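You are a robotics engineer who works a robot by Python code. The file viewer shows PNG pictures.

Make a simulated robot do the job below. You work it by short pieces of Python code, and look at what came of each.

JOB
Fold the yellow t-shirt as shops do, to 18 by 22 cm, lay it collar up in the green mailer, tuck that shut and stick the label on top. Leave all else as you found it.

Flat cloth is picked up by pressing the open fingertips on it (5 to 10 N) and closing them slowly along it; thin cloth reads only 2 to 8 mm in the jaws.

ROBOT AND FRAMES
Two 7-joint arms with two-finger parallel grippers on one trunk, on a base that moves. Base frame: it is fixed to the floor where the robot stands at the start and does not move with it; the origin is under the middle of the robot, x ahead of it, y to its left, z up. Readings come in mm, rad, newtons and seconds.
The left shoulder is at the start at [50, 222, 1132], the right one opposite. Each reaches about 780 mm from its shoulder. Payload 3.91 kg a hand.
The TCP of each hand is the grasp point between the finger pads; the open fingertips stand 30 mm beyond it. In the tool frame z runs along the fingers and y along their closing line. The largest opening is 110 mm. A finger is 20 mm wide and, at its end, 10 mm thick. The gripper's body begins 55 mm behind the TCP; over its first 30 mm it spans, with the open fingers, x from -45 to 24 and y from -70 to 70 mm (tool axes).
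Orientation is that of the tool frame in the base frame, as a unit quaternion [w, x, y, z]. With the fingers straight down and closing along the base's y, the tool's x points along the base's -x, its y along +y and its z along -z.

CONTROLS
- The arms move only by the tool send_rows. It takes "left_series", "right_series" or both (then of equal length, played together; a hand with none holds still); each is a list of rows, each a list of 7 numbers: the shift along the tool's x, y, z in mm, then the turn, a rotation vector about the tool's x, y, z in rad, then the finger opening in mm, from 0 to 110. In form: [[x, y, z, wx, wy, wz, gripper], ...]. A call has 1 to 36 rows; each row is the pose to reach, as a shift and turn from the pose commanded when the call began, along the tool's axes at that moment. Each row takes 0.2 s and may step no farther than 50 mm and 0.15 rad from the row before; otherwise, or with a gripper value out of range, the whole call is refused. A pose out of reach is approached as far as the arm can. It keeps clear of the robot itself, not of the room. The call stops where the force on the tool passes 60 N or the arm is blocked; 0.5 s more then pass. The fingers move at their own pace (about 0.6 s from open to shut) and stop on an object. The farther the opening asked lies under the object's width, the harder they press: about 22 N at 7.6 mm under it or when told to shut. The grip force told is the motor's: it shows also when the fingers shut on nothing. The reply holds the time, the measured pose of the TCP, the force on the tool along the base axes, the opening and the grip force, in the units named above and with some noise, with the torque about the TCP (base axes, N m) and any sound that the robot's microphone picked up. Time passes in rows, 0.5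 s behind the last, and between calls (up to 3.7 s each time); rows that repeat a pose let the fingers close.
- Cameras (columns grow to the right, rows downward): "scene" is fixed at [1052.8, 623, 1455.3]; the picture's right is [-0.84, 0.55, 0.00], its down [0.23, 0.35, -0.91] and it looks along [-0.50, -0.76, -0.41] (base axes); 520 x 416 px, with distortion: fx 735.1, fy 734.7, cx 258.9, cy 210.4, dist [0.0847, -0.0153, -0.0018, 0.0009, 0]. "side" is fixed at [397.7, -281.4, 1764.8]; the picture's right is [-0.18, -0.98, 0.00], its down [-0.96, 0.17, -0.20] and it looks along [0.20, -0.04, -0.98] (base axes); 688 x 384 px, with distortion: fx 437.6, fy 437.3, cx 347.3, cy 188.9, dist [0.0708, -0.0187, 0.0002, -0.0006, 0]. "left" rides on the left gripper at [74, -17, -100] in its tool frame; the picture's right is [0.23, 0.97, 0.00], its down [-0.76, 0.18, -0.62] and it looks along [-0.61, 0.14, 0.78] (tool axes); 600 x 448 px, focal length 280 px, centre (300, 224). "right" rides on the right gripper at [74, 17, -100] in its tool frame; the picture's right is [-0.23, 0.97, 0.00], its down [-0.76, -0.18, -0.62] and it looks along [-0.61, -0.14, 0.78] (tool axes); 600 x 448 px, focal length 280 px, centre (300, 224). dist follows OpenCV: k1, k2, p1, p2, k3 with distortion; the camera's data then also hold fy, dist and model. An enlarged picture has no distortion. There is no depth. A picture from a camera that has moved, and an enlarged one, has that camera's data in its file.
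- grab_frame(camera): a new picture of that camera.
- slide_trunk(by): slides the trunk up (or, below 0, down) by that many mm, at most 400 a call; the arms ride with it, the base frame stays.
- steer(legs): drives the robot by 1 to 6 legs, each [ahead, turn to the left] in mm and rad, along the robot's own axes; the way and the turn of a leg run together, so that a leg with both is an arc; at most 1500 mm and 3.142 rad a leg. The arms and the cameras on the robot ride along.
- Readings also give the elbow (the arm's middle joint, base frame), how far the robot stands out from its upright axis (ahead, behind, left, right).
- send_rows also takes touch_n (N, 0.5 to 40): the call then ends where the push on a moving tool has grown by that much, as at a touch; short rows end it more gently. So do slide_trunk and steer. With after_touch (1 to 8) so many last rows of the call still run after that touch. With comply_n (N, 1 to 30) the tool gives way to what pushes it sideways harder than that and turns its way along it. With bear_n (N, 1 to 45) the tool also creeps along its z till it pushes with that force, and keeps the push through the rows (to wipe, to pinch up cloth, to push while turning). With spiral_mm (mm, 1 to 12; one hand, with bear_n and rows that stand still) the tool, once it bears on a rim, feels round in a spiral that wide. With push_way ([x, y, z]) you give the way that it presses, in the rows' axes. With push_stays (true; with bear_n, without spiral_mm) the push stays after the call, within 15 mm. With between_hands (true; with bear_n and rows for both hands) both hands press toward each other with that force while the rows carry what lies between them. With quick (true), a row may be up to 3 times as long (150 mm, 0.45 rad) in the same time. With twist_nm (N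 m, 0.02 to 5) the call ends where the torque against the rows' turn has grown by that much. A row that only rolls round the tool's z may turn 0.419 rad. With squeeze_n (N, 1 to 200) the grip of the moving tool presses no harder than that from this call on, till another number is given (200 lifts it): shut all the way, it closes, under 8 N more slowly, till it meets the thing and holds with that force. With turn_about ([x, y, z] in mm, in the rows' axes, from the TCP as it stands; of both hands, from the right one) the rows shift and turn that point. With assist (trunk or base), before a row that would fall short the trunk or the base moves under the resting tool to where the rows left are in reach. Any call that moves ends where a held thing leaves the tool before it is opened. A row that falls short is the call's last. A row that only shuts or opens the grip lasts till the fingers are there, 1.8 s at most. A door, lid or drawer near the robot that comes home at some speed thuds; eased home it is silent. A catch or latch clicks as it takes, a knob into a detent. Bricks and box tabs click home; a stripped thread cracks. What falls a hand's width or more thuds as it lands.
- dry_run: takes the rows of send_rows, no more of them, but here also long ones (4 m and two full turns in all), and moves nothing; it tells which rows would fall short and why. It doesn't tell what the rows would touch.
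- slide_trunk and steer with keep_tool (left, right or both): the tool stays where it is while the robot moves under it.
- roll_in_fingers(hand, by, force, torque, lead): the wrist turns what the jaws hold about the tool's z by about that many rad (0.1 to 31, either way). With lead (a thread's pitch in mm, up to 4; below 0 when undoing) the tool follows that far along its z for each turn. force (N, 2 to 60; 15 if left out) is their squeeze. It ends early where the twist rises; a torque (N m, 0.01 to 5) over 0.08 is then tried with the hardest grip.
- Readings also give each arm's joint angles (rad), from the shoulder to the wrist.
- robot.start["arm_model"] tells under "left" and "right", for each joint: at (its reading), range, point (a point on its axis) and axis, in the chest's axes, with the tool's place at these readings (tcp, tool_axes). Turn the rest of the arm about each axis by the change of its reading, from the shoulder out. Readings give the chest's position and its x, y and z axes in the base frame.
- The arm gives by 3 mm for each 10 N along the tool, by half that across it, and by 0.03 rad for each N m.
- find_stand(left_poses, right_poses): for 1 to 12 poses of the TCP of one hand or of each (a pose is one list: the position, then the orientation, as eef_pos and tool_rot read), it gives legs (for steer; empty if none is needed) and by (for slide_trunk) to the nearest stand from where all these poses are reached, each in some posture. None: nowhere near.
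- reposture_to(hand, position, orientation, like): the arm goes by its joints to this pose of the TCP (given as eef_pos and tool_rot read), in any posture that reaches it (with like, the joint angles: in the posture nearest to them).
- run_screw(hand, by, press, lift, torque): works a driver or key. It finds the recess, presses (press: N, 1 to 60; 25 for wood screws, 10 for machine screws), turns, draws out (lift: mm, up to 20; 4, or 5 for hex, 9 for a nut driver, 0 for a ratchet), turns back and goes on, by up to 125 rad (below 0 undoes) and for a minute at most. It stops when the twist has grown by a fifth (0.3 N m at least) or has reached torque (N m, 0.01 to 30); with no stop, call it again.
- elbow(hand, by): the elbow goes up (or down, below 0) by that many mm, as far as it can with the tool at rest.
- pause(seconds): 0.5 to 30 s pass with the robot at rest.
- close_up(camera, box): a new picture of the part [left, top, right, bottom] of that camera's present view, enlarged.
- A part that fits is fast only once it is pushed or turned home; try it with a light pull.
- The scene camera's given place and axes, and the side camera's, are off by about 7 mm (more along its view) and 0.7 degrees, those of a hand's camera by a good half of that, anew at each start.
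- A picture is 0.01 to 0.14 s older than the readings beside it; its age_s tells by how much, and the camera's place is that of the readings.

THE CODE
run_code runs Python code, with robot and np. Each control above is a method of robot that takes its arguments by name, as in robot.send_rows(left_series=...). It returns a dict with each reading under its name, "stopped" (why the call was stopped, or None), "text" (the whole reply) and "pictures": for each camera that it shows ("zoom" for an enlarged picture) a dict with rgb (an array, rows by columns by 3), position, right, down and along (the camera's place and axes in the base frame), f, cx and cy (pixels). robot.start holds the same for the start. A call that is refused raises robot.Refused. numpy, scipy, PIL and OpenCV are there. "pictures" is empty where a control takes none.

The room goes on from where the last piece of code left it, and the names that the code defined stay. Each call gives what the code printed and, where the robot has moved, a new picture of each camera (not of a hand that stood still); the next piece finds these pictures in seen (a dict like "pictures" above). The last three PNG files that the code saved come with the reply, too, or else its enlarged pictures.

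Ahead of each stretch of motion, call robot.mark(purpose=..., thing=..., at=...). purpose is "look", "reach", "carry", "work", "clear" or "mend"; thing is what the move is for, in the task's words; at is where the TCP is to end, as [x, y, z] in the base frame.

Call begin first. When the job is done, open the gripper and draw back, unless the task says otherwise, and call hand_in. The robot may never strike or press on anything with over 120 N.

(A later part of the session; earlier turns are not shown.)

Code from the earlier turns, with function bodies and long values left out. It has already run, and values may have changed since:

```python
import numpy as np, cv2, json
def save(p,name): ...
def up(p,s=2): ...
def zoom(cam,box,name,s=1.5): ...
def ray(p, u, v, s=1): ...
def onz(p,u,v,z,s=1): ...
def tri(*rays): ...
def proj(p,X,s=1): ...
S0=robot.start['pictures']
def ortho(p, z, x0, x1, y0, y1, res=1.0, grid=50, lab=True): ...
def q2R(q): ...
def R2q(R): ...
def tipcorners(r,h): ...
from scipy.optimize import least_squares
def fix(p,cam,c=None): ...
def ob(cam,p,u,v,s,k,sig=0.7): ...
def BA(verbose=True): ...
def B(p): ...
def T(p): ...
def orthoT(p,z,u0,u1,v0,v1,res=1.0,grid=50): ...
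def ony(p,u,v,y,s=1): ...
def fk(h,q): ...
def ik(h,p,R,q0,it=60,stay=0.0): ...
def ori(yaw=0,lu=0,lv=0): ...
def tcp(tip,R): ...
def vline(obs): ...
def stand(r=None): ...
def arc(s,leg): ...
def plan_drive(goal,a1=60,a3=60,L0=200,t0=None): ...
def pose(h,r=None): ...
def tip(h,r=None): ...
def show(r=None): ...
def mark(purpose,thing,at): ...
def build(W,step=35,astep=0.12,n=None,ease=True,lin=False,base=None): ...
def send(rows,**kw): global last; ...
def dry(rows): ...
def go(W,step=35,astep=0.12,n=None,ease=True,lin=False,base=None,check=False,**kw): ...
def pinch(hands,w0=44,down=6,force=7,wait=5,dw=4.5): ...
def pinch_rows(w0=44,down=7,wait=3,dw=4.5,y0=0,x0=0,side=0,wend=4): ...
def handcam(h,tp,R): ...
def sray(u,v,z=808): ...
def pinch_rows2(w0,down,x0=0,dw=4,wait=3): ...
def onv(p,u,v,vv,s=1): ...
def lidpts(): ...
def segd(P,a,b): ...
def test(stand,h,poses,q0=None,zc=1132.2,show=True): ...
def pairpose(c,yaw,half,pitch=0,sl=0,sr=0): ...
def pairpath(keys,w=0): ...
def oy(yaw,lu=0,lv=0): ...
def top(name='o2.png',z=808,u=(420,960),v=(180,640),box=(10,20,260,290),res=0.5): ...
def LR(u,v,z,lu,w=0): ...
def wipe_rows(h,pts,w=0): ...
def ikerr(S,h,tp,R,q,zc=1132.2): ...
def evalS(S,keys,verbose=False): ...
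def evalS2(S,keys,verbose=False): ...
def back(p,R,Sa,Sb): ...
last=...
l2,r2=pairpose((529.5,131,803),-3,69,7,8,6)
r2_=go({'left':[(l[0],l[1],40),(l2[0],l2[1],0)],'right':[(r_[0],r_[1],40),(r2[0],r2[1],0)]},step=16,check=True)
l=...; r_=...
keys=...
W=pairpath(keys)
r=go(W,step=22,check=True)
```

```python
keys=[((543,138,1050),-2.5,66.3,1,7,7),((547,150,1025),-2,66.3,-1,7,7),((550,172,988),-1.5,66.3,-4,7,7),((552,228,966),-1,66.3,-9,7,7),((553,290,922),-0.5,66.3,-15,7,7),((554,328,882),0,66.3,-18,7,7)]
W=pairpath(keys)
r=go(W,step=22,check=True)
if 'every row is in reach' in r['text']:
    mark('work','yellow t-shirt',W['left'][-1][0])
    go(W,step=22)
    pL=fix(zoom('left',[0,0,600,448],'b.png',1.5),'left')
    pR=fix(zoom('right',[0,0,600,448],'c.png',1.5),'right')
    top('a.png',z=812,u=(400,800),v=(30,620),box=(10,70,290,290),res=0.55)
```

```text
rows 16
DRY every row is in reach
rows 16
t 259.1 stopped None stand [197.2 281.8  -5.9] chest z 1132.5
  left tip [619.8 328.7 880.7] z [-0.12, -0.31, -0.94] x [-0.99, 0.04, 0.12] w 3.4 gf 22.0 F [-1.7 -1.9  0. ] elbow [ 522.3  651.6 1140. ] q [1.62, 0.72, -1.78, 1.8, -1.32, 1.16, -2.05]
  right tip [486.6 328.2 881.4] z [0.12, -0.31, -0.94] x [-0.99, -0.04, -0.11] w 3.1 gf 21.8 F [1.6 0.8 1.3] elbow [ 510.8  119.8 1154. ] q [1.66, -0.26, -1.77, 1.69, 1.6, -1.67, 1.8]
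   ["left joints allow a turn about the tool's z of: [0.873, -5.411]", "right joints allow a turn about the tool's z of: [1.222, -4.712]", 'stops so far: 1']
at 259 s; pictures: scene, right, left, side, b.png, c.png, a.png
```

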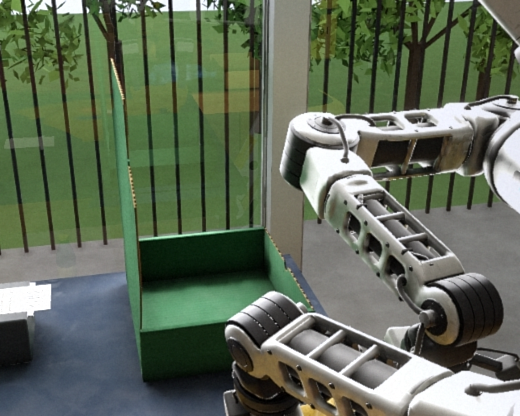

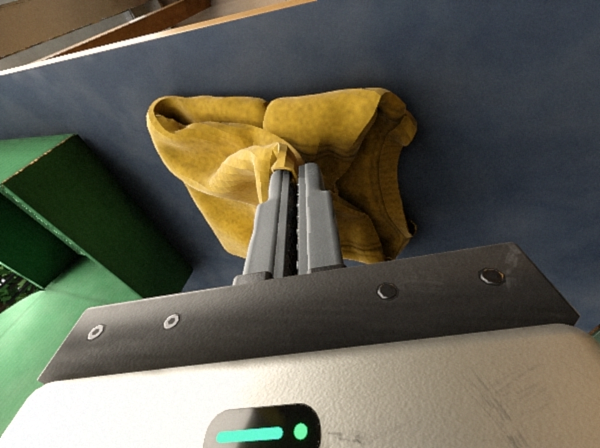

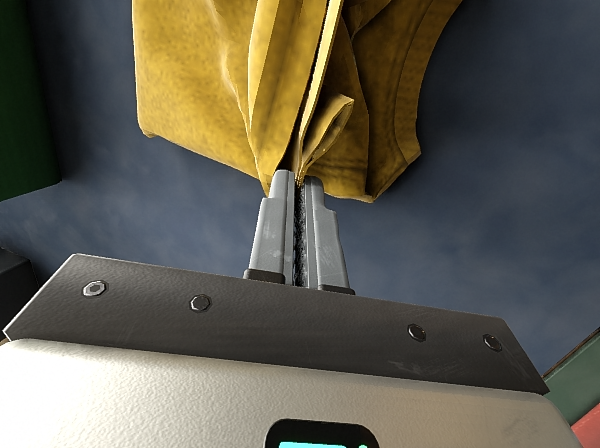

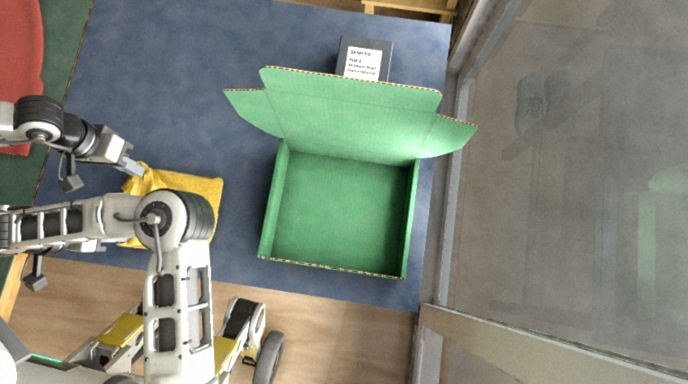

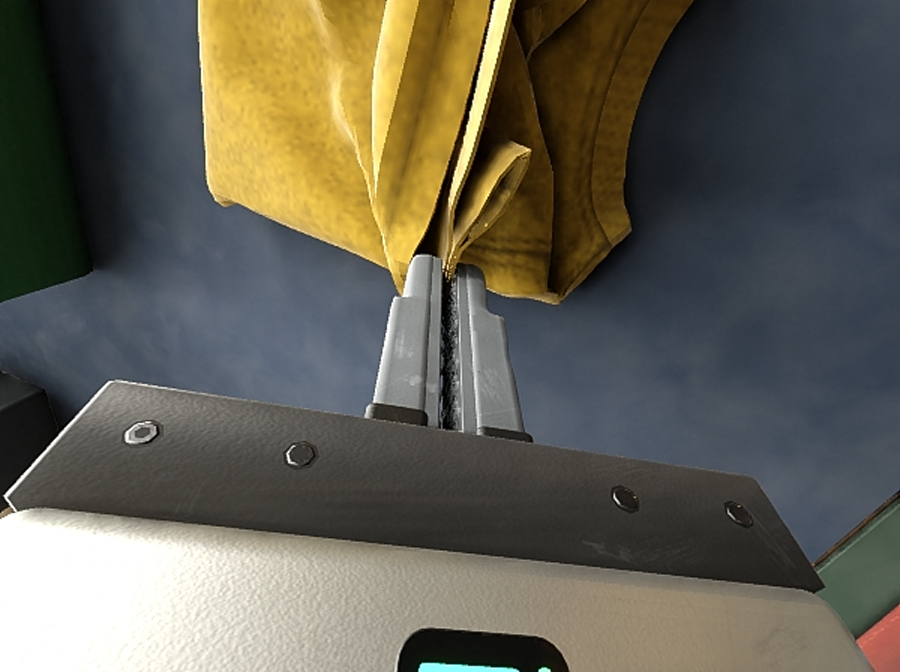

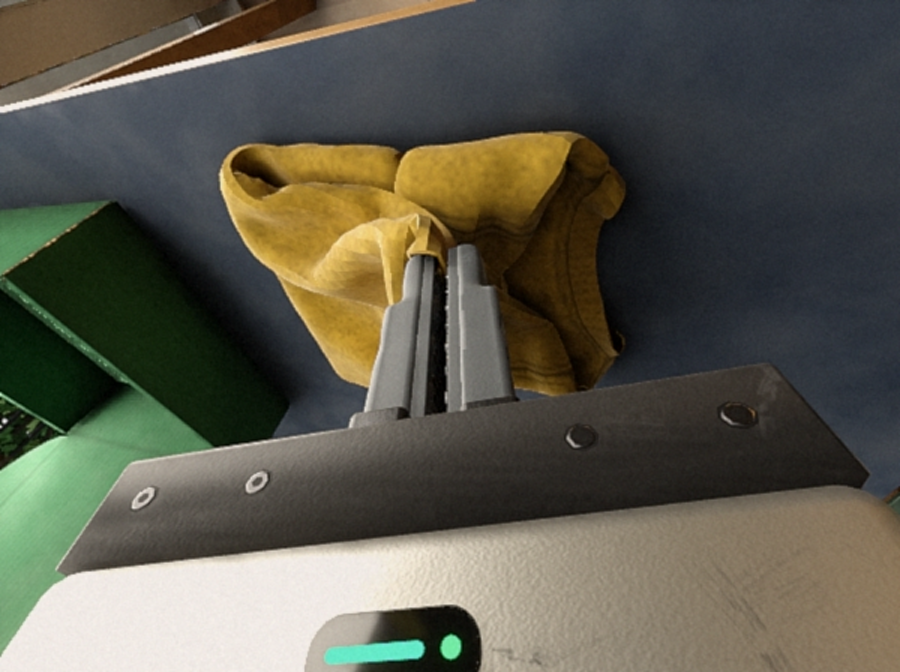

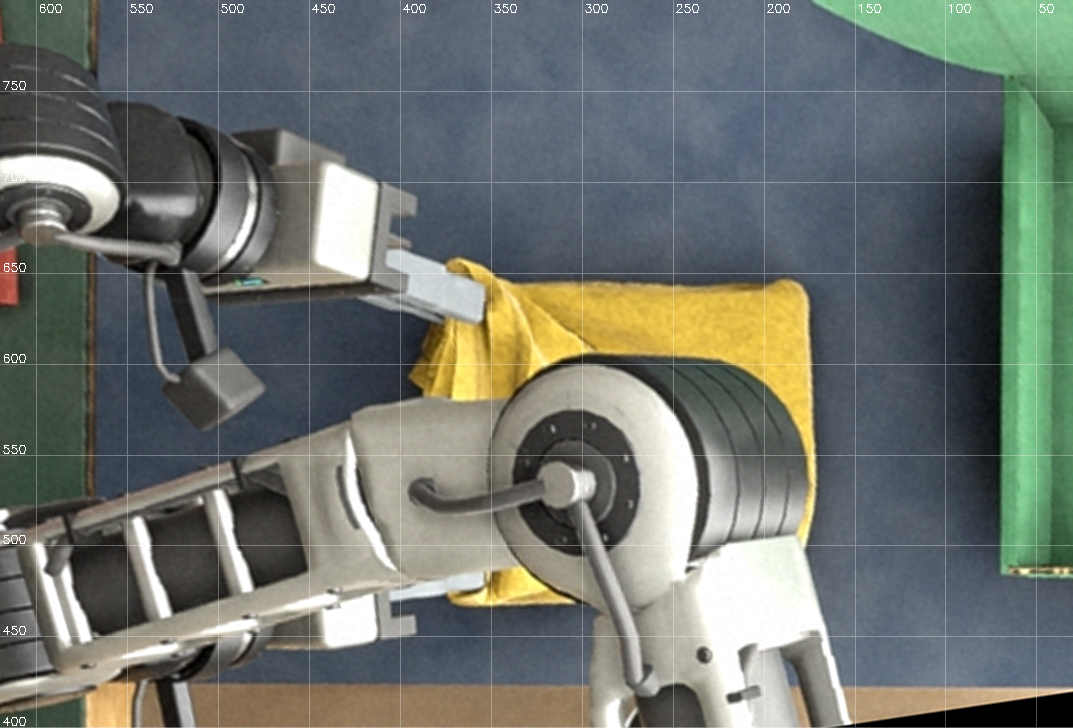

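```python
for nm,px in [('far sh corner',(558,303)),('far sh',(590,272)),('far rib',(632,232)),('back neck',(632,120)),('fold far',(215,203)),('fold',(200,50))]: print('L',nm,[T(onz(pL,*px,z,1.5)).round().tolist() for z in(803,812,822)])
for nm,px in [('near sh corner',(585,135)),('near sh',(610,165)),('near rib',(625,190)),('far rib',(622,345)),('far sh c',(590,390)),('near side',(480,138)),('near side',(320,145)),('fold near',(235,148)),('fold',(220,180)),('fold',(290,290))]: print('R',nm,[T(onz(pR,*px,z,1.5)).round().tolist() for z in(803,812,822)])
pRz=fix(zoom('right',[330,70,450,190],'c.png',1.5),'right')
pLz=fix(zoom('left',[320,90,460,220],'b.png',1.5),'left')
```

```text
L far sh corner [[643.0, 375.0, 803.0], [640.0, 374.0, 812.0], [636.0, 373.0, 822.0]]
L far sh [[622.0, 383.0, 803.0], [620.0, 382.0, 812.0], [617.0, 381.0, 822.0]]
L far rib [[598.0, 394.0, 803.0], [596.0, 392.0, 812.0], [595.0, 390.0, 822.0]]
L back neck [[555.0, 374.0, 803.0], [555.0, 373.0, 812.0], [555.0, 372.0, 822.0]]
L fold far [[653.0, 164.0, 803.0], [649.0, 172.0, 812.0], [644.0, 181.0, 822.0]]
L fold [[575.0, 160.0, 803.0], [574.0, 168.0, 812.0], [574.0, 177.0, 822.0]]
R near sh corner [[476.0, 369.0, 803.0], [472.0, 369.0, 812.0], [468.0, 370.0, 822.0]]
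R near sh [[490.0, 379.0, 803.0], [485.0, 379.0, 812.0], [480.0, 379.0, 822.0]]
R near rib [[502.0, 386.0, 803.0], [497.0, 385.0, 812.0], [491.0, 385.0, 822.0]]
R far rib [[606.0, 390.0, 803.0], [596.0, 390.0, 812.0], [585.0, 389.0, 822.0]]
R far sh c [[655.0, 372.0, 803.0], [643.0, 372.0, 812.0], [629.0, 373.0, 822.0]]
R near side [[472.0, 323.0, 803.0], [468.0, 326.0, 812.0], [464.0, 329.0, 822.0]]
R near side [[466.0, 239.0, 803.0], [463.0, 246.0, 812.0], [459.0, 254.0, 822.0]]
R fold near [[462.0, 185.0, 803.0], [459.0, 194.0, 812.0], [455.0, 205.0, 822.0]]
R fold [[478.0, 160.0, 803.0], [474.0, 171.0, 812.0], [470.0, 182.0, 822.0]]
R fold [[565.0, 159.0, 803.0], [557.0, 170.0, 812.0], [548.0, 182.0, 822.0]]
at 259 s; pictures: c.png, b.png
```

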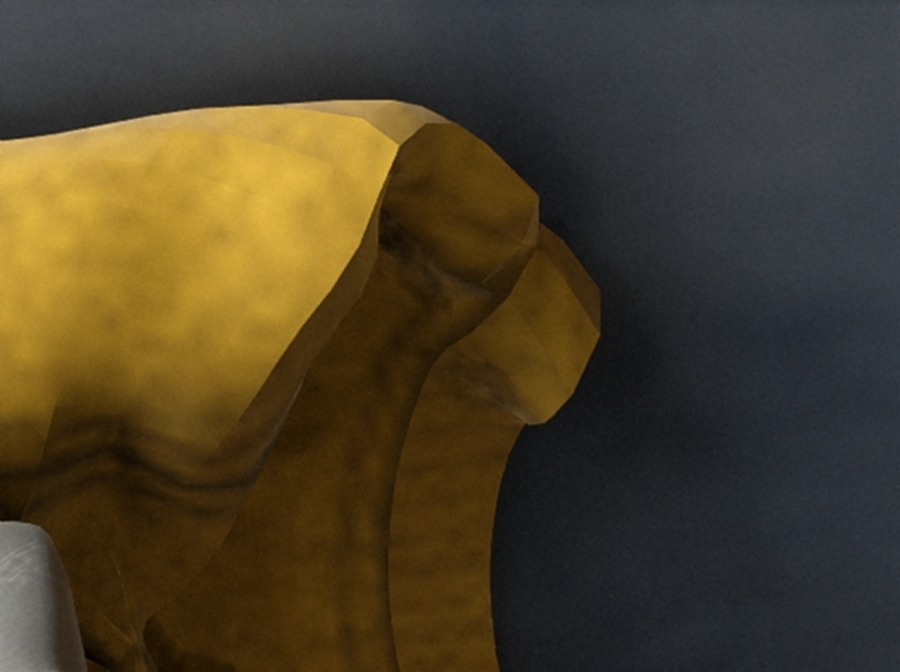

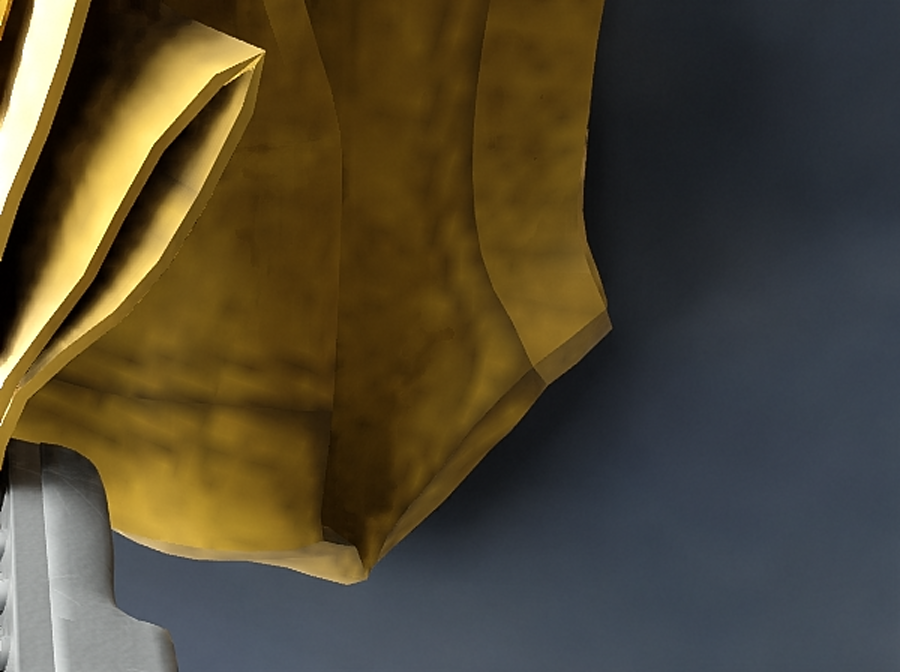

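```python
def PP(k,w):
    l,r=pairpose(*k);return (l[0],l[1],w),(r[0],r[1],w)
ks=[PP(((553.5,346,850),0,66.3,-19,7,7),0),PP(((553.5,352,830),0,66.3,-19,7,7),0),PP(((553.5,353,829),0,66.3,-19,7,7),14),PP(((553,364,838),0,67,-18,7,7),32),PP(((553,376,852),0,68,-16,7,7),50)]
W={'left':[k[0] for k in ks],'right':[k[1] for k in ks]}
r=go(W,step=12,check=True)
if 'every row is in reach' in r['text']:
    mark('work','yellow t-shirt',W['left'][1][0])
    go(W,step=12)
    pL=fix(zoom('left',[60,0,460,300],'b.png',1.5),'left')
    pR=fix(zoom('right',[60,0,460,300],'c.png',1.5),'right')
    top('a.png',z=815,u=(400,700),v=(100,500),box=(70,130,260,280),res=0.4)
```

```text
rows 10
DRY every row is in reach
rows 10
t 261.7 stopped None stand [197.2 281.9  -5.9] chest z 1132.5
  left tip [621.4 375.  852.6] z [-0.12, -0.28, -0.95] x [-0.99, 0.03, 0.11] w 50.4 gf 0.0 F [-1.3 -0.5  0.4] elbow [ 504.7  678.3 1132. ] q [1.6, 0.82, -1.84, 1.82, -1.36, 1.13, -2.14]
  right tip [485.2 376.3 851.8] z [0.13, -0.27, -0.95] x [-0.99, -0.03, -0.12] w 50.2 gf 0.0 F [ 1.1 -0.5  0. ] elbow [ 499.   160.2 1134. ] q [1.6, -0.4, -1.82, 1.51, 1.55, -1.61, 1.78]
   ["left joints allow a turn about the tool's z of: [0.873, -5.411]", "right joints allow a turn about the tool's z of: [1.222, -4.712]", 'stops so far: 1']
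at 262 s; pictures: scene, right, left, side, b.png, c.png, a.png
```

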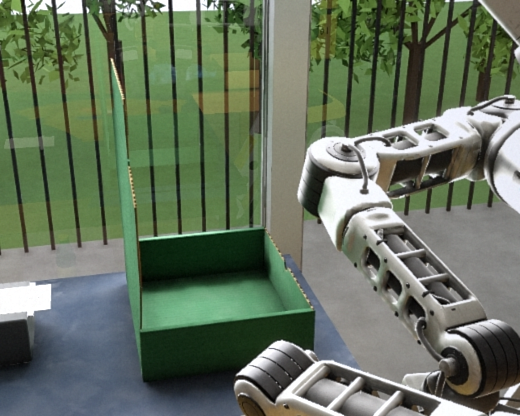

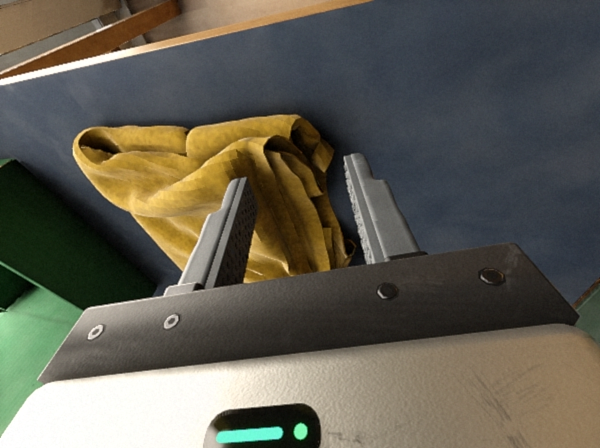

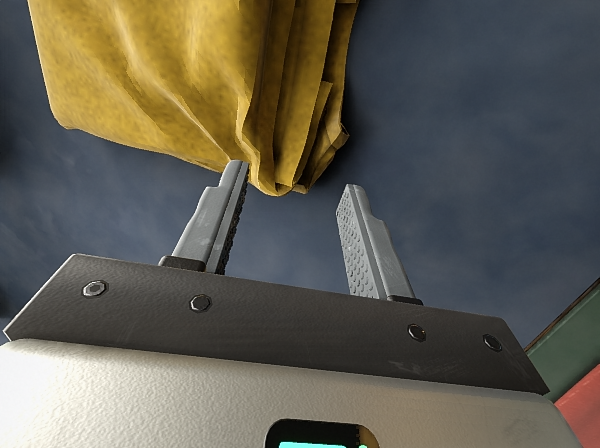

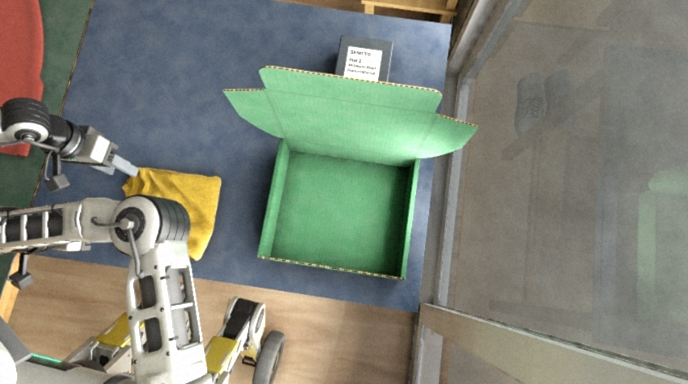

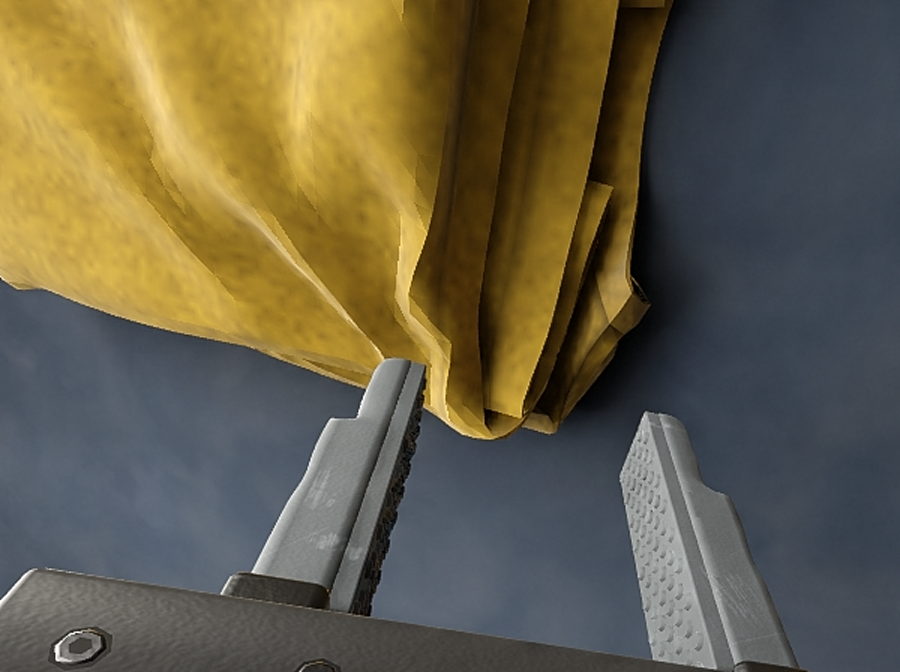

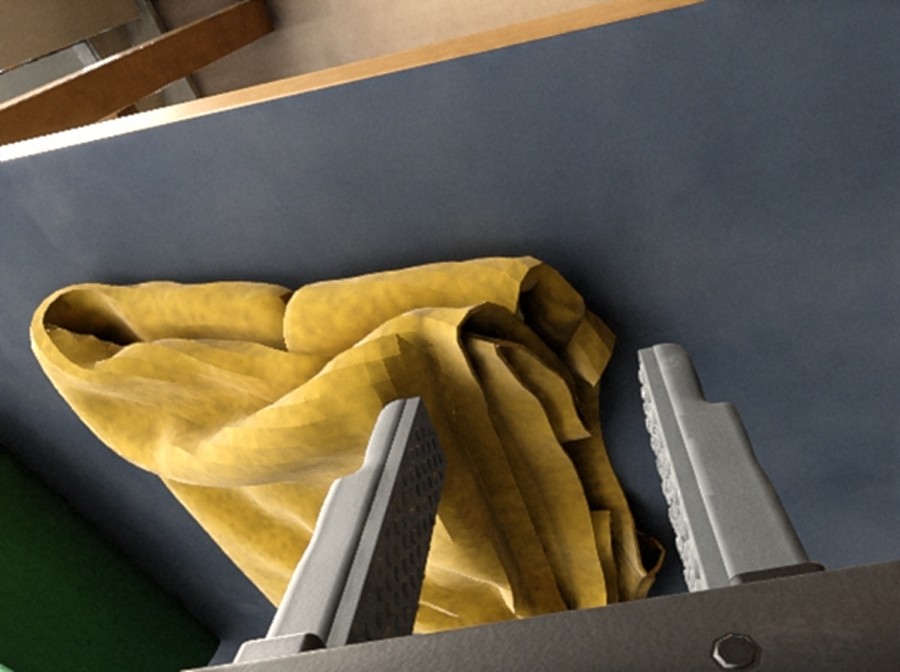

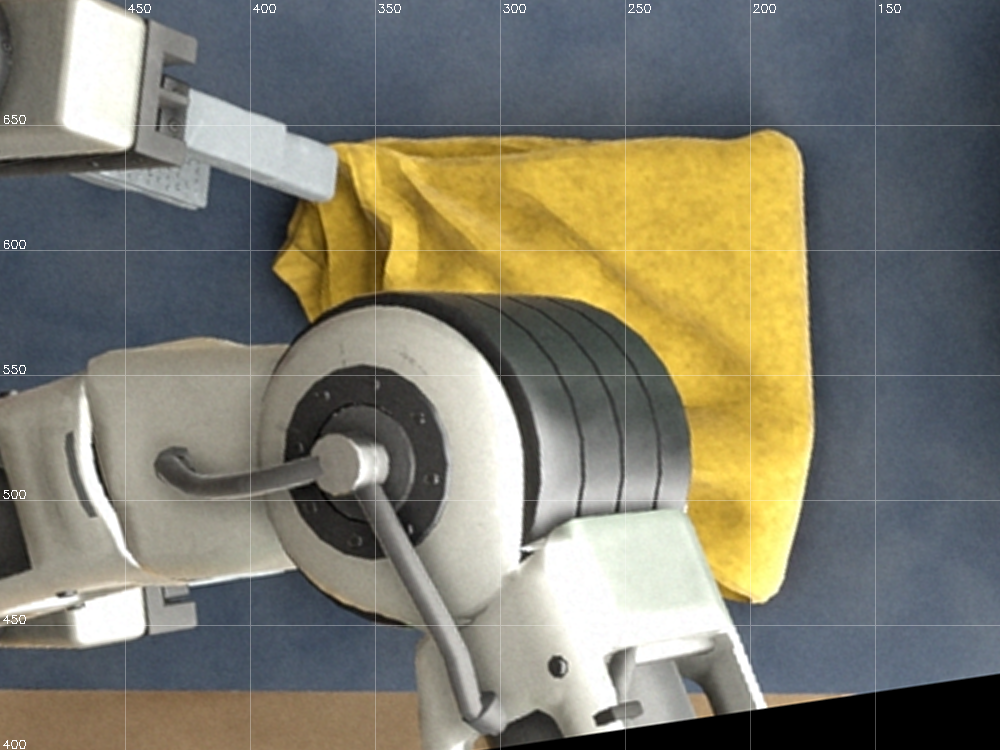

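```python
k=PP(((554,367.5,828),0,68,-14,7,7),60)
W={'left':[k[0]],'right':[k[1]]}
r=go(W,step=12,check=True)
if 'every row is in reach' in r['text']:
    mark('reach','yellow t-shirt',(620,363,808))
    go(W,step=12)
    send({'left_series':pinch_rows2(60,16,dw=5),'right_series':pinch_rows2(60,16,dw=5)},bear_n=9)
    pL=fix(zoom('left',[190,50,430,230],'b.png',1.5),'left')
    pR=fix(zoom('right',[190,50,430,230],'c.png',1.5),'right')
    top('a.png',z=815,u=(400,700),v=(100,500),box=(70,130,260,280),res=0.4)
```

```text
rows 5
DRY every row is in reach
rows 5
t 263.0 stopped None stand [197.2 281.8  -5.9] chest z 1132.5
  left tip [622.6 367.6 828.2] z [-0.13, -0.24, -0.96] x [-0.99, 0.03, 0.12] w 59.5 gf 0.0 F [-0.1 -1.5  1.2] elbow [ 516.9  661.3 1124. ] q [1.56, 0.75, -1.86, 1.77, -1.4, 1.13, -2.11]
  right tip [486.3 367.1 828. ] z [0.12, -0.24, -0.96] x [-0.99, -0.03, -0.12] w 59.3 gf 0.1 F [1.2 0.3 0.7] elbow [ 503.6  147.  1122. ] q [1.55, -0.36, -1.86, 1.55, 1.5, -1.55, 1.8]
   ["left joints allow a turn about the tool's z of: [0.873, -5.411]", "right joints allow a turn about the tool's z of: [1.222, -4.712]", 'stops so far: 1']
t 269.2 stopped None stand [197.2 281.8  -5.9] chest z 1132.6
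  left tip [619.  359.2 807.6] z [-0.12, -0.25, -0.96] x [-0.99, 0.04, 0.11] w 7.7 gf 20.6 F [-1.1 -2.7  9.6] elbow [ 519.8  656.  1112. ] q [1.51, 0.73, -1.87, 1.76, -1.44, 1.08, -2.1]
  right tip [489.3 360.  807.6] z [0.13, -0.25, -0.96] x [-0.99, -0.03, -0.12] w 8.4 gf 20.1 F [ 0.6 -0.1 11.3] elbow [ 504.6  144.1 1110. ] q [1.51, -0.34, -1.91, 1.54, 1.45, -1.52, 1.8]
   ["left joints allow a turn about the tool's z of: [0.873, -5.236]", "right joints allow a turn about the tool's z of: [1.222, -4.712]", 'stops so far: 1']
at 269 s; pictures: scene, right, left, side, b.png, c.png, a.png
```

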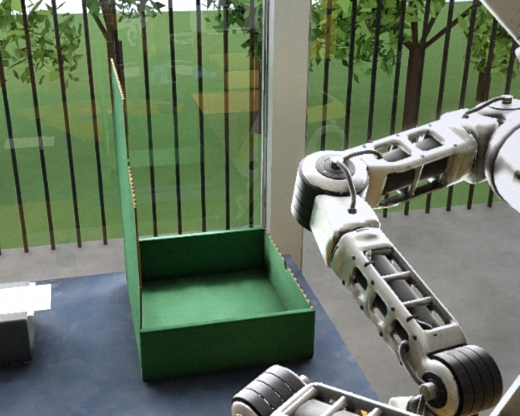

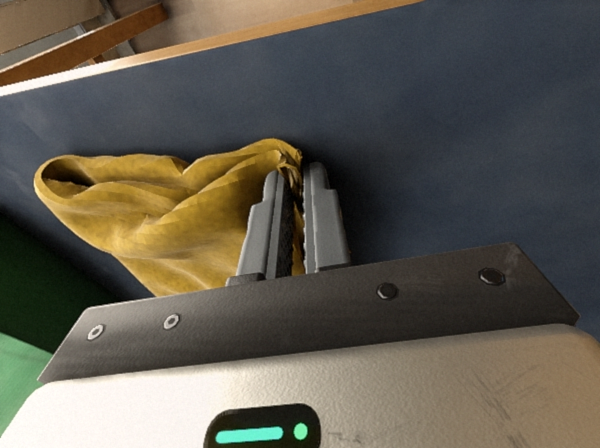

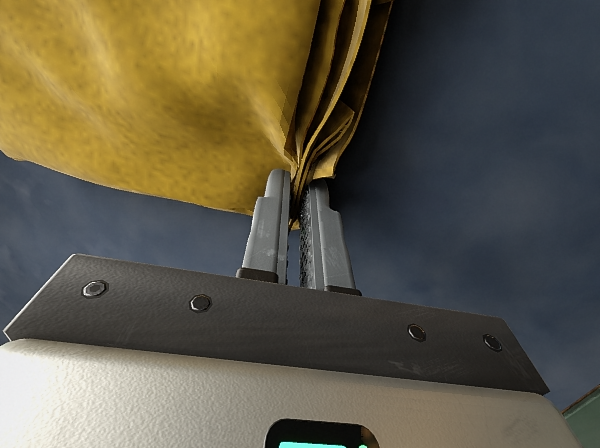

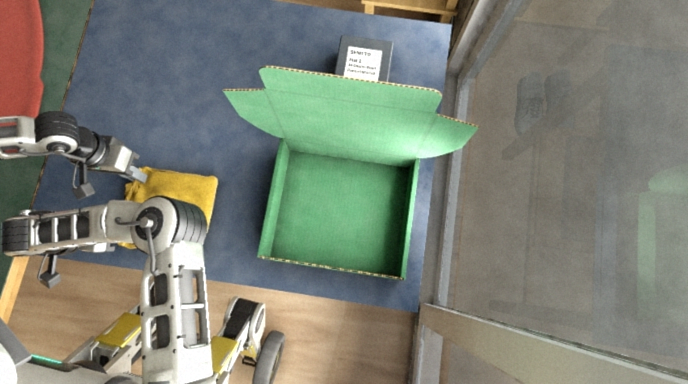

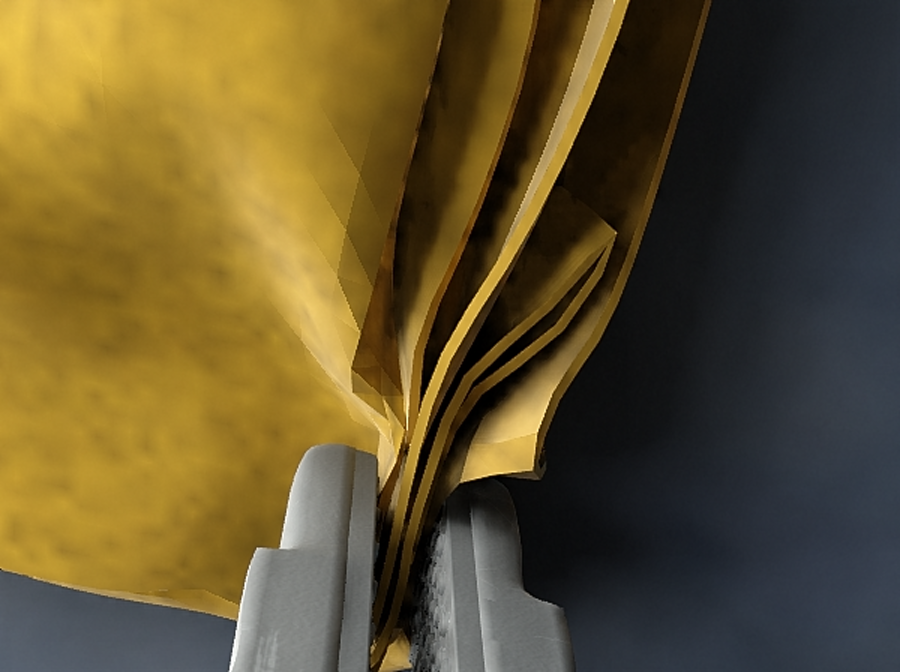

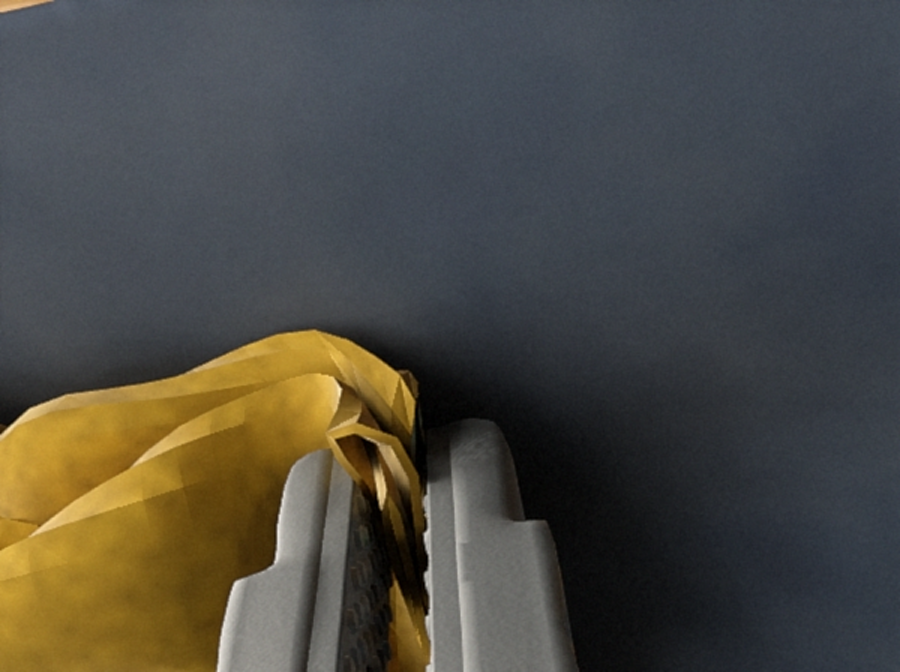

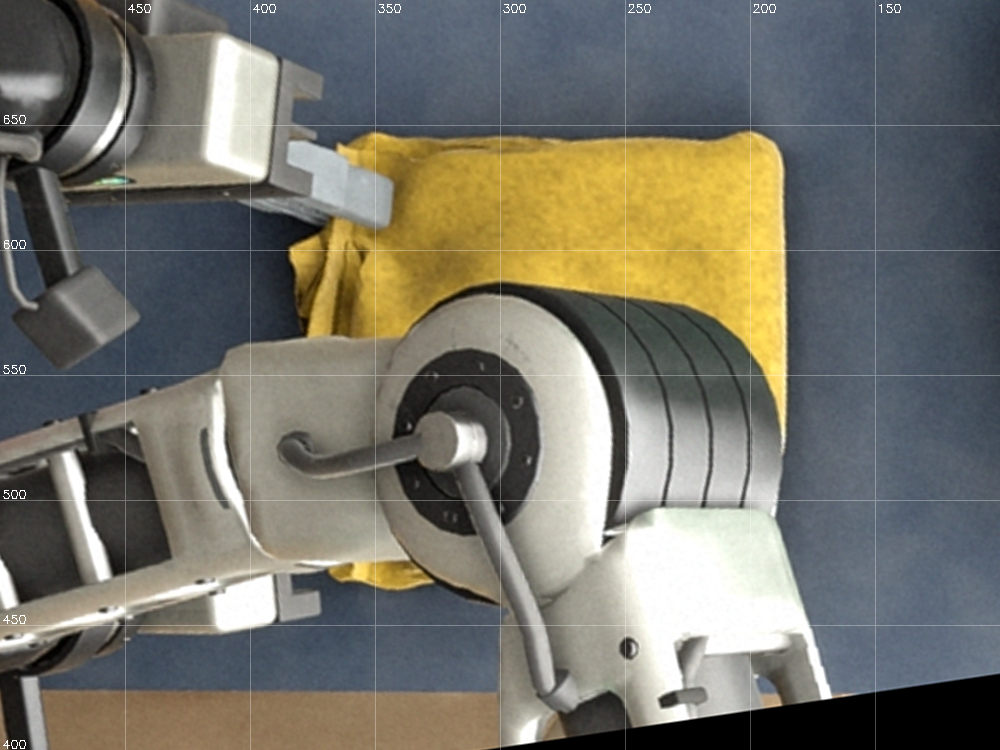

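```python
ks=[PP(((554,359,812),0,65,-14,7,7),0),PP(((554,350,855),0,65,-12,7,7),0),PP(((554,322,905),0,65,-9,7,7),0)]
W={'left':[k[0] for k in ks],'right':[k[1] for k in ks]}
r=go(W,step=16,check=True)
if 'every row is in reach' in r['text']:
    mark('carry','yellow t-shirt',W['left'][-1][0])
    go(W,step=16)
    pL=fix(zoom('left',[150,20,450,244],'b.png',1.5),'left')
    pR=fix(zoom('right',[150,40,450,264],'c.png',1.5),'right')
```

```text
rows 9
DRY every row is in reach
rows 9
t 271.5 stopped None stand [197.2 281.9  -5.9] chest z 1131.6
  left tip [619.1 322.9 899.8] z [-0.13, -0.14, -0.98] x [-0.99, 0.02, 0.13] w 7.0 gf 18.2 F [-1.   1.  -1.1] elbow [ 539.1  618.2 1158. ] q [1.69, 0.59, -1.77, 1.74, -1.32, 1.33, -1.94]
  right tip [489.4 322.9 901.7] z [0.12, -0.15, -0.98] x [-0.99, -0.02, -0.11] w 7.0 gf 17.2 F [ 0.3 -1.3 -1.5] elbow [ 516.3   76.2 1162. ] q [1.68, -0.11, -1.7, 1.84, 1.57, -1.59, 1.82]
   ["left joints allow a turn about the tool's z of: [1.047, -5.236]", "right joints allow a turn about the tool's z of: [1.047, -4.712]", 'stops so far: 1']
at 272 s; pictures: scene, right, left, side, b.png, c.png
```

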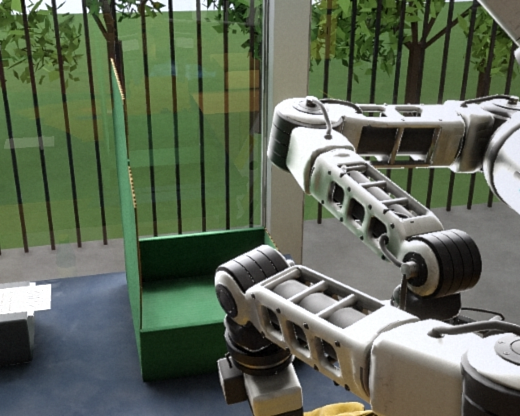

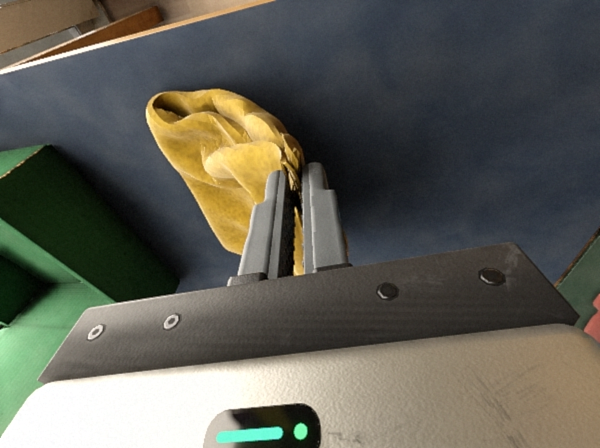

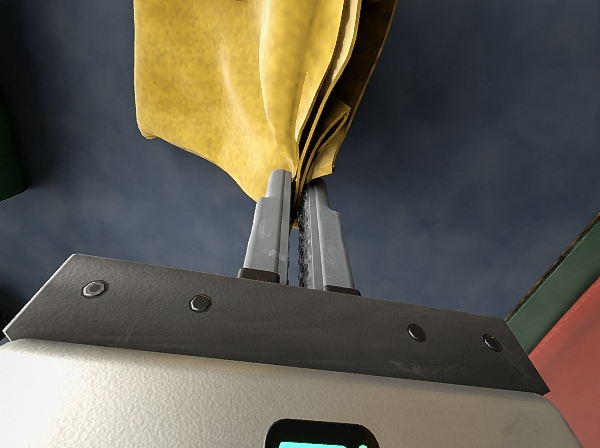

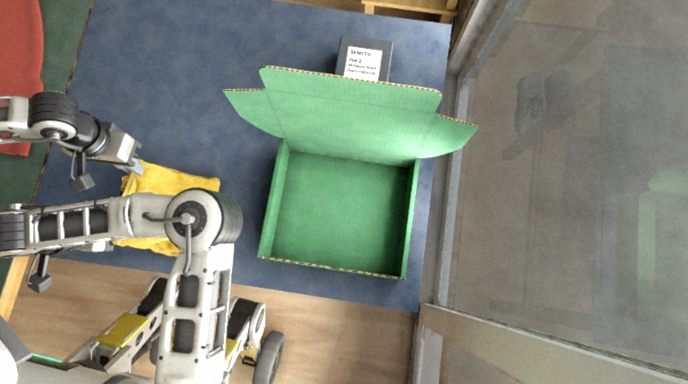

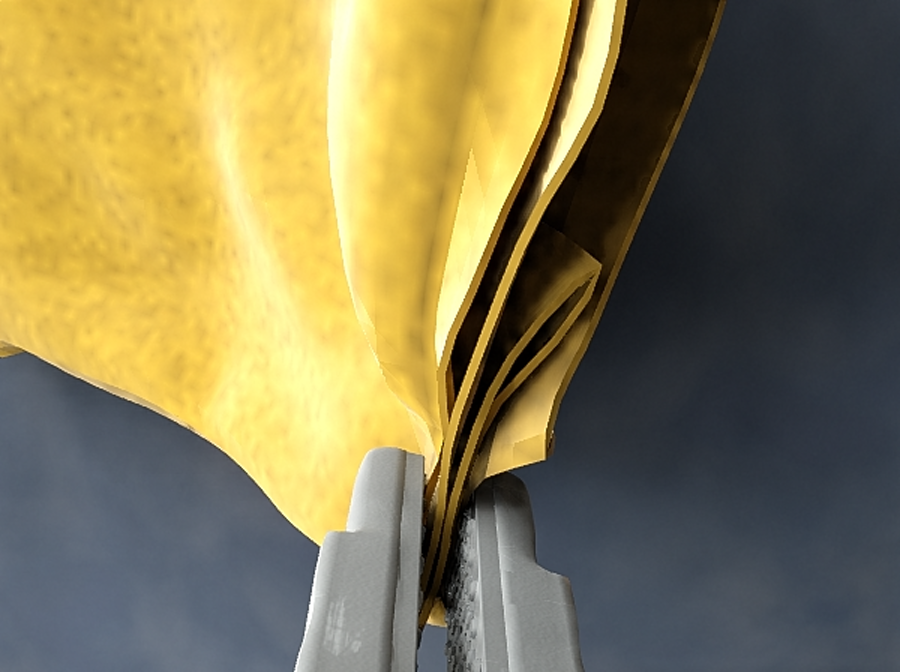

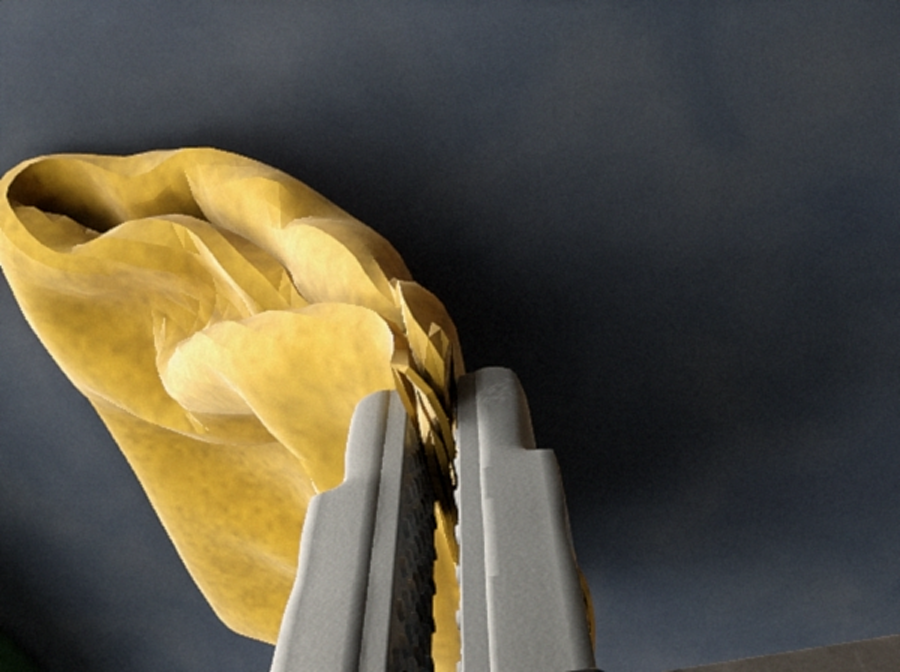

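```python
pD=fix(zoom('side',[0,230,330,384],'a.png',1.5),'side')
pF=fix(robot.grab_frame(camera='side')['pictures']['side'],'side')
def torob(p,S=None):
    S=S or stand();a=np.radians(S[2]);d=np.array(p[:2])-S[:2];return np.array([d[0]*np.cos(a)+d[1]*np.sin(a),-d[0]*np.sin(a)+d[1]*np.cos(a),p[2]]).round()
for px in [(278,333),(268,358),(258,383),(248,300)]:
    print(px,[torob(T(onz(pF,*px,z))).tolist() for z in (80,160,450)])
print(last['stands out'],robot.start['stands out'] if 'stands out' in robot.start else None)
save(up(S0['side'],2),'b.png')
```

```text
(278, 333) [[61.0, -182.0, 80.0], [73.0, -191.0, 160.0], [115.0, -227.0, 450.0]]
(268, 358) [[-29.0, -171.0, 80.0], [-13.0, -181.0, 160.0], [44.0, -218.0, 450.0]]
(258, 383) [[-117.0, -161.0, 80.0], [-97.0, -172.0, 160.0], [-24.0, -210.0, 450.0]]
(248, 300) [[146.0, -40.0, 80.0], [154.0, -57.0, 160.0], [182.0, -116.0, 450.0]]
[490.0, 290.0, 440.0, 290.0] [450.0, 290.0, 320.0, 490.0]
at 272 s; pictures: a.png, b.png
```

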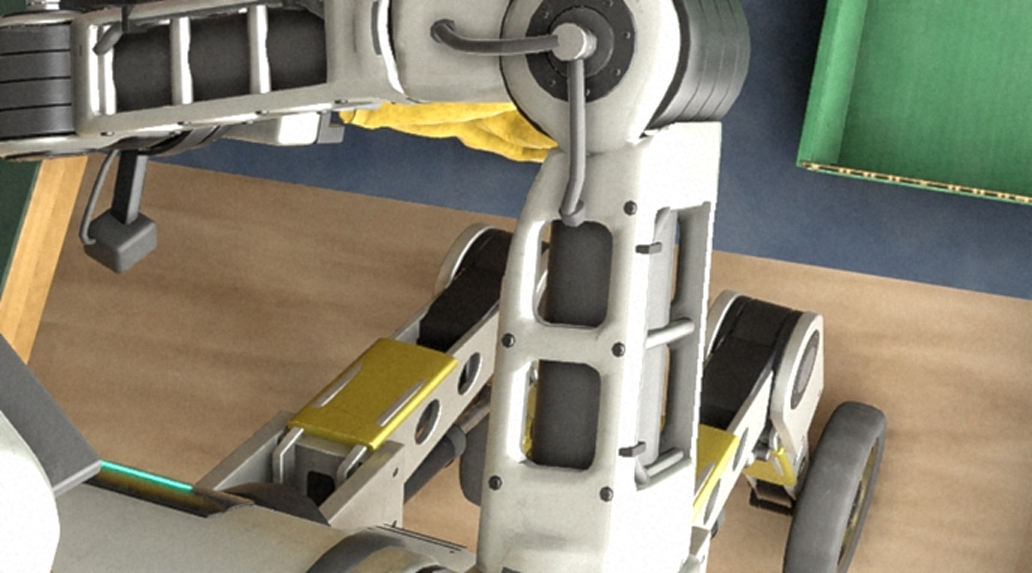

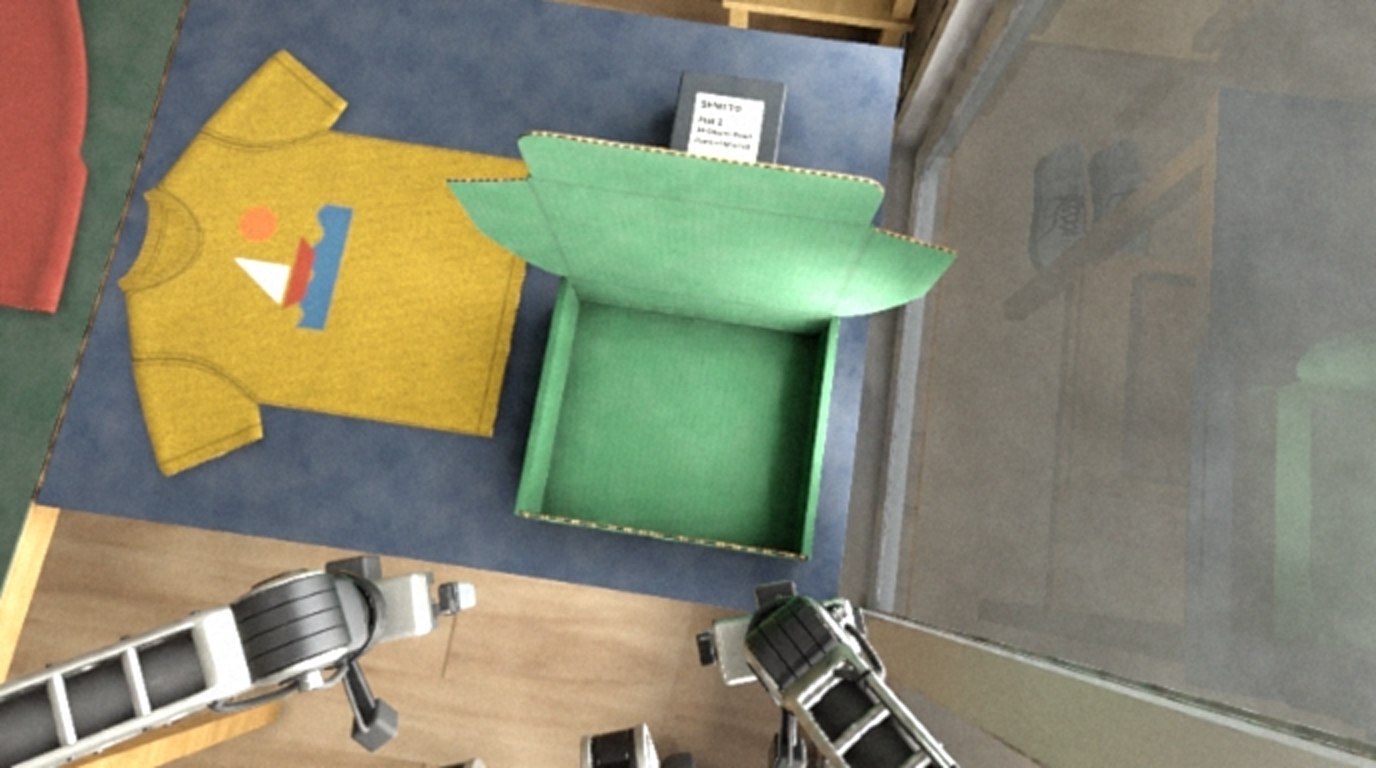

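```python
G=(195,110,-40)
def legsf(x): return [[x[0],0.5],[70,x[1]],[x[2],np.radians(G[2]-stand()[2])-0.5-x[1]]]
def ff(x):
    s=stand()
    for l in legsf(x): s=arc(s,l)
    return [s[0]-G[0],s[1]-G[1],(x[1]+1.35)*30]
x=least_squares(ff,[-180,-1.35,170]).x;legs=[[float(a),float(b)] for a,b in legsf(x)];print(legs)
s=stand()
for l in legs:
    for f in (0.5,1): print(np.round(arc(s,[l[0]*f,l[1]*f])))
    s=arc(s,l)
K2=[((500,-55,1100),-20,65,0,5,9),((590,0,1090),0,65,3,-2,16),((598,5,1000),0,65,5,-2,16),((598,-70,950),0,65,12,-2,16),((598,-165,845),0,65,20,-2,16)]
evalS2(G,K2,True)
```

```text
[[-185.71043316960376, 0.5], [70.0, -1.35], [173.50971922916762, 0.25525574132334583]]
[105. 280.   8.]
[ 15. 255.  23.]
[ 50. 257. -16.]
[ 78. 237. -55.]
[132. 170. -47.]
[195. 110. -40.]
(500, -55, 1100) L 0 [1.97, 0.5, -1.48, 1.63, -1.1, 1.83, -1.58] [ 647.  185. 1239.] [ 579.  -84. 1319.] 95 R 0 [2.08, 0.14, -1.35, 1.9, 1.99, -1.65, 1.48] [ 274. -275. 1280.]
(590, 0, 1090) L 0 [2.02, 0.78, -1.57, 1.71, -1.24, 1.88, -1.48] [ 658.  266. 1229.] [ 647.  -11. 1310.] 76 R 0 [1.99, -0.0, -1.37, 1.69, 1.79, -1.52, 1.06] [ 311. -251. 1256.]
(598, 5, 1000) L 0 [1.87, 0.83, -1.67, 1.81, -1.37, 1.73, -1.47] [ 667.  273. 1194.] [ 655.  -14. 1219.] 32 R 0 [1.82, -0.0, -1.52, 1.79, 1.61, -1.37, 1.14] [ 325. -262. 1207.]
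(598, -70, 950) L 0 [1.77, 0.5, -1.76, 1.48, -1.41, 1.71, -1.49] [ 660.  173. 1182.] [ 655. -116. 1165.] 32 R 0 [1.68, 0.27, -1.6, 1.86, 1.58, -1.21, 0.94] [ 275. -325. 1163.]
(598, -165, 845) L 0 [1.52, -0.05, -1.87, 0.64, -1.47, 1.69, -1.77] [ 581.   33. 1110.] [ 655. -240. 1052.] 34 R 0 [1.45, 0.5, -1.71, 1.69, 1.62, -0.98, 0.5] [ 217. -360. 1097.]
at 272 s; pictures: none, as the robot has not moved
```

```python
def hc(h,tp,R,px,z=0):
    sg=1 if h=='left' else -1
    o=tcp(tp,R)+R@np.array([74,-17*sg,-100.]);r=R@np.array([0.23*sg,0.97,0]);d=R@np.array([-0.76,0.18*sg,-0.62]);a=R@np.array([-0.61,0.14*sg,0.78])
    v=a+r*(px[0]-300)/280+d*(px[1]-224)/280
    return (o+v*(z-o[2])/v[2]).round()
for px in [(440,197),(405,290),(400,28),(360,15)]: print(hc('left',(337.4,438,812),ori(90,30,20),px))
for px in [(115,150),(90,135),(10,235),(150,135)]: print(hc('right',(483.3,145.8,819.4),ori(-85,14,10),px))
```

```text
[-1215.   838.     0.]
[-1061.  1464.     0.]
[-635.   59.    0.]
[-412.   57.    0.]
[-729. -368.    0.]
[-806. -281.   -0.]
[-2640. -1197.     0.]
[-470. -298.   -0.]
at 272 s; pictures: none, as the robot has not moved
```

```python
ks=[PP(((552,302,960),2,65,-5,7,7),0),PP(((547,305,1030),8,65,-1,6,8),0),PP(((542,314,1102),14,65,0,5,9),0)]
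W={'left':[k[0] for k in ks],'right':[k[1] for k in ks]}
r=go(W,step=20,check=True)
if 'every row is in reach' in r['text']:
    mark('carry','yellow t-shirt',W['left'][-1][0])
    go(W,step=20)
    pS=fix(zoom('scene',[180,180,480,416],'a.png',1.8),'scene')
    pL=fix(zoom('left',[150,20,450,244],'b.png',1.5),'left')
    pR=fix(zoom('right',[150,40,450,264],'c.png',1.5),'right')
```

```text
rows 13
DRY every row is in reach
rows 13
t 274.7 stopped None stand [197.2 281.8  -5.9] chest z 1133.0
  left tip [ 605.   329.1 1101.7] z [-0.08, -0.02, -1.0] x [-0.97, -0.24, 0.09] w 6.7 gf 18.6 F [-1.1 -0.6 -0.9] elbow [ 515.3  595.2 1266. ] q [2.09, 0.5, -1.64, 1.61, -1.02, 1.74, -1.64]
  right tip [ 479.1  297.6 1101.7] z [0.15, 0.04, -0.99] x [-0.96, -0.24, -0.16] w 6.7 gf 17.0 F [ 1.6 -1.2 -2.6] elbow [ 484.4    9.1 1263. ] q [2.0, 0.12, -1.28, 1.89, 1.94, -1.72, 1.5]
   ["left joints allow a turn about the tool's z of: [1.396, -5.061]", "right joints allow a turn about the tool's z of: [1.571, -4.538]", 'stops so far: 1']
at 276 s; pictures: scene, right, left, side, a.png, b.png, c.png
```

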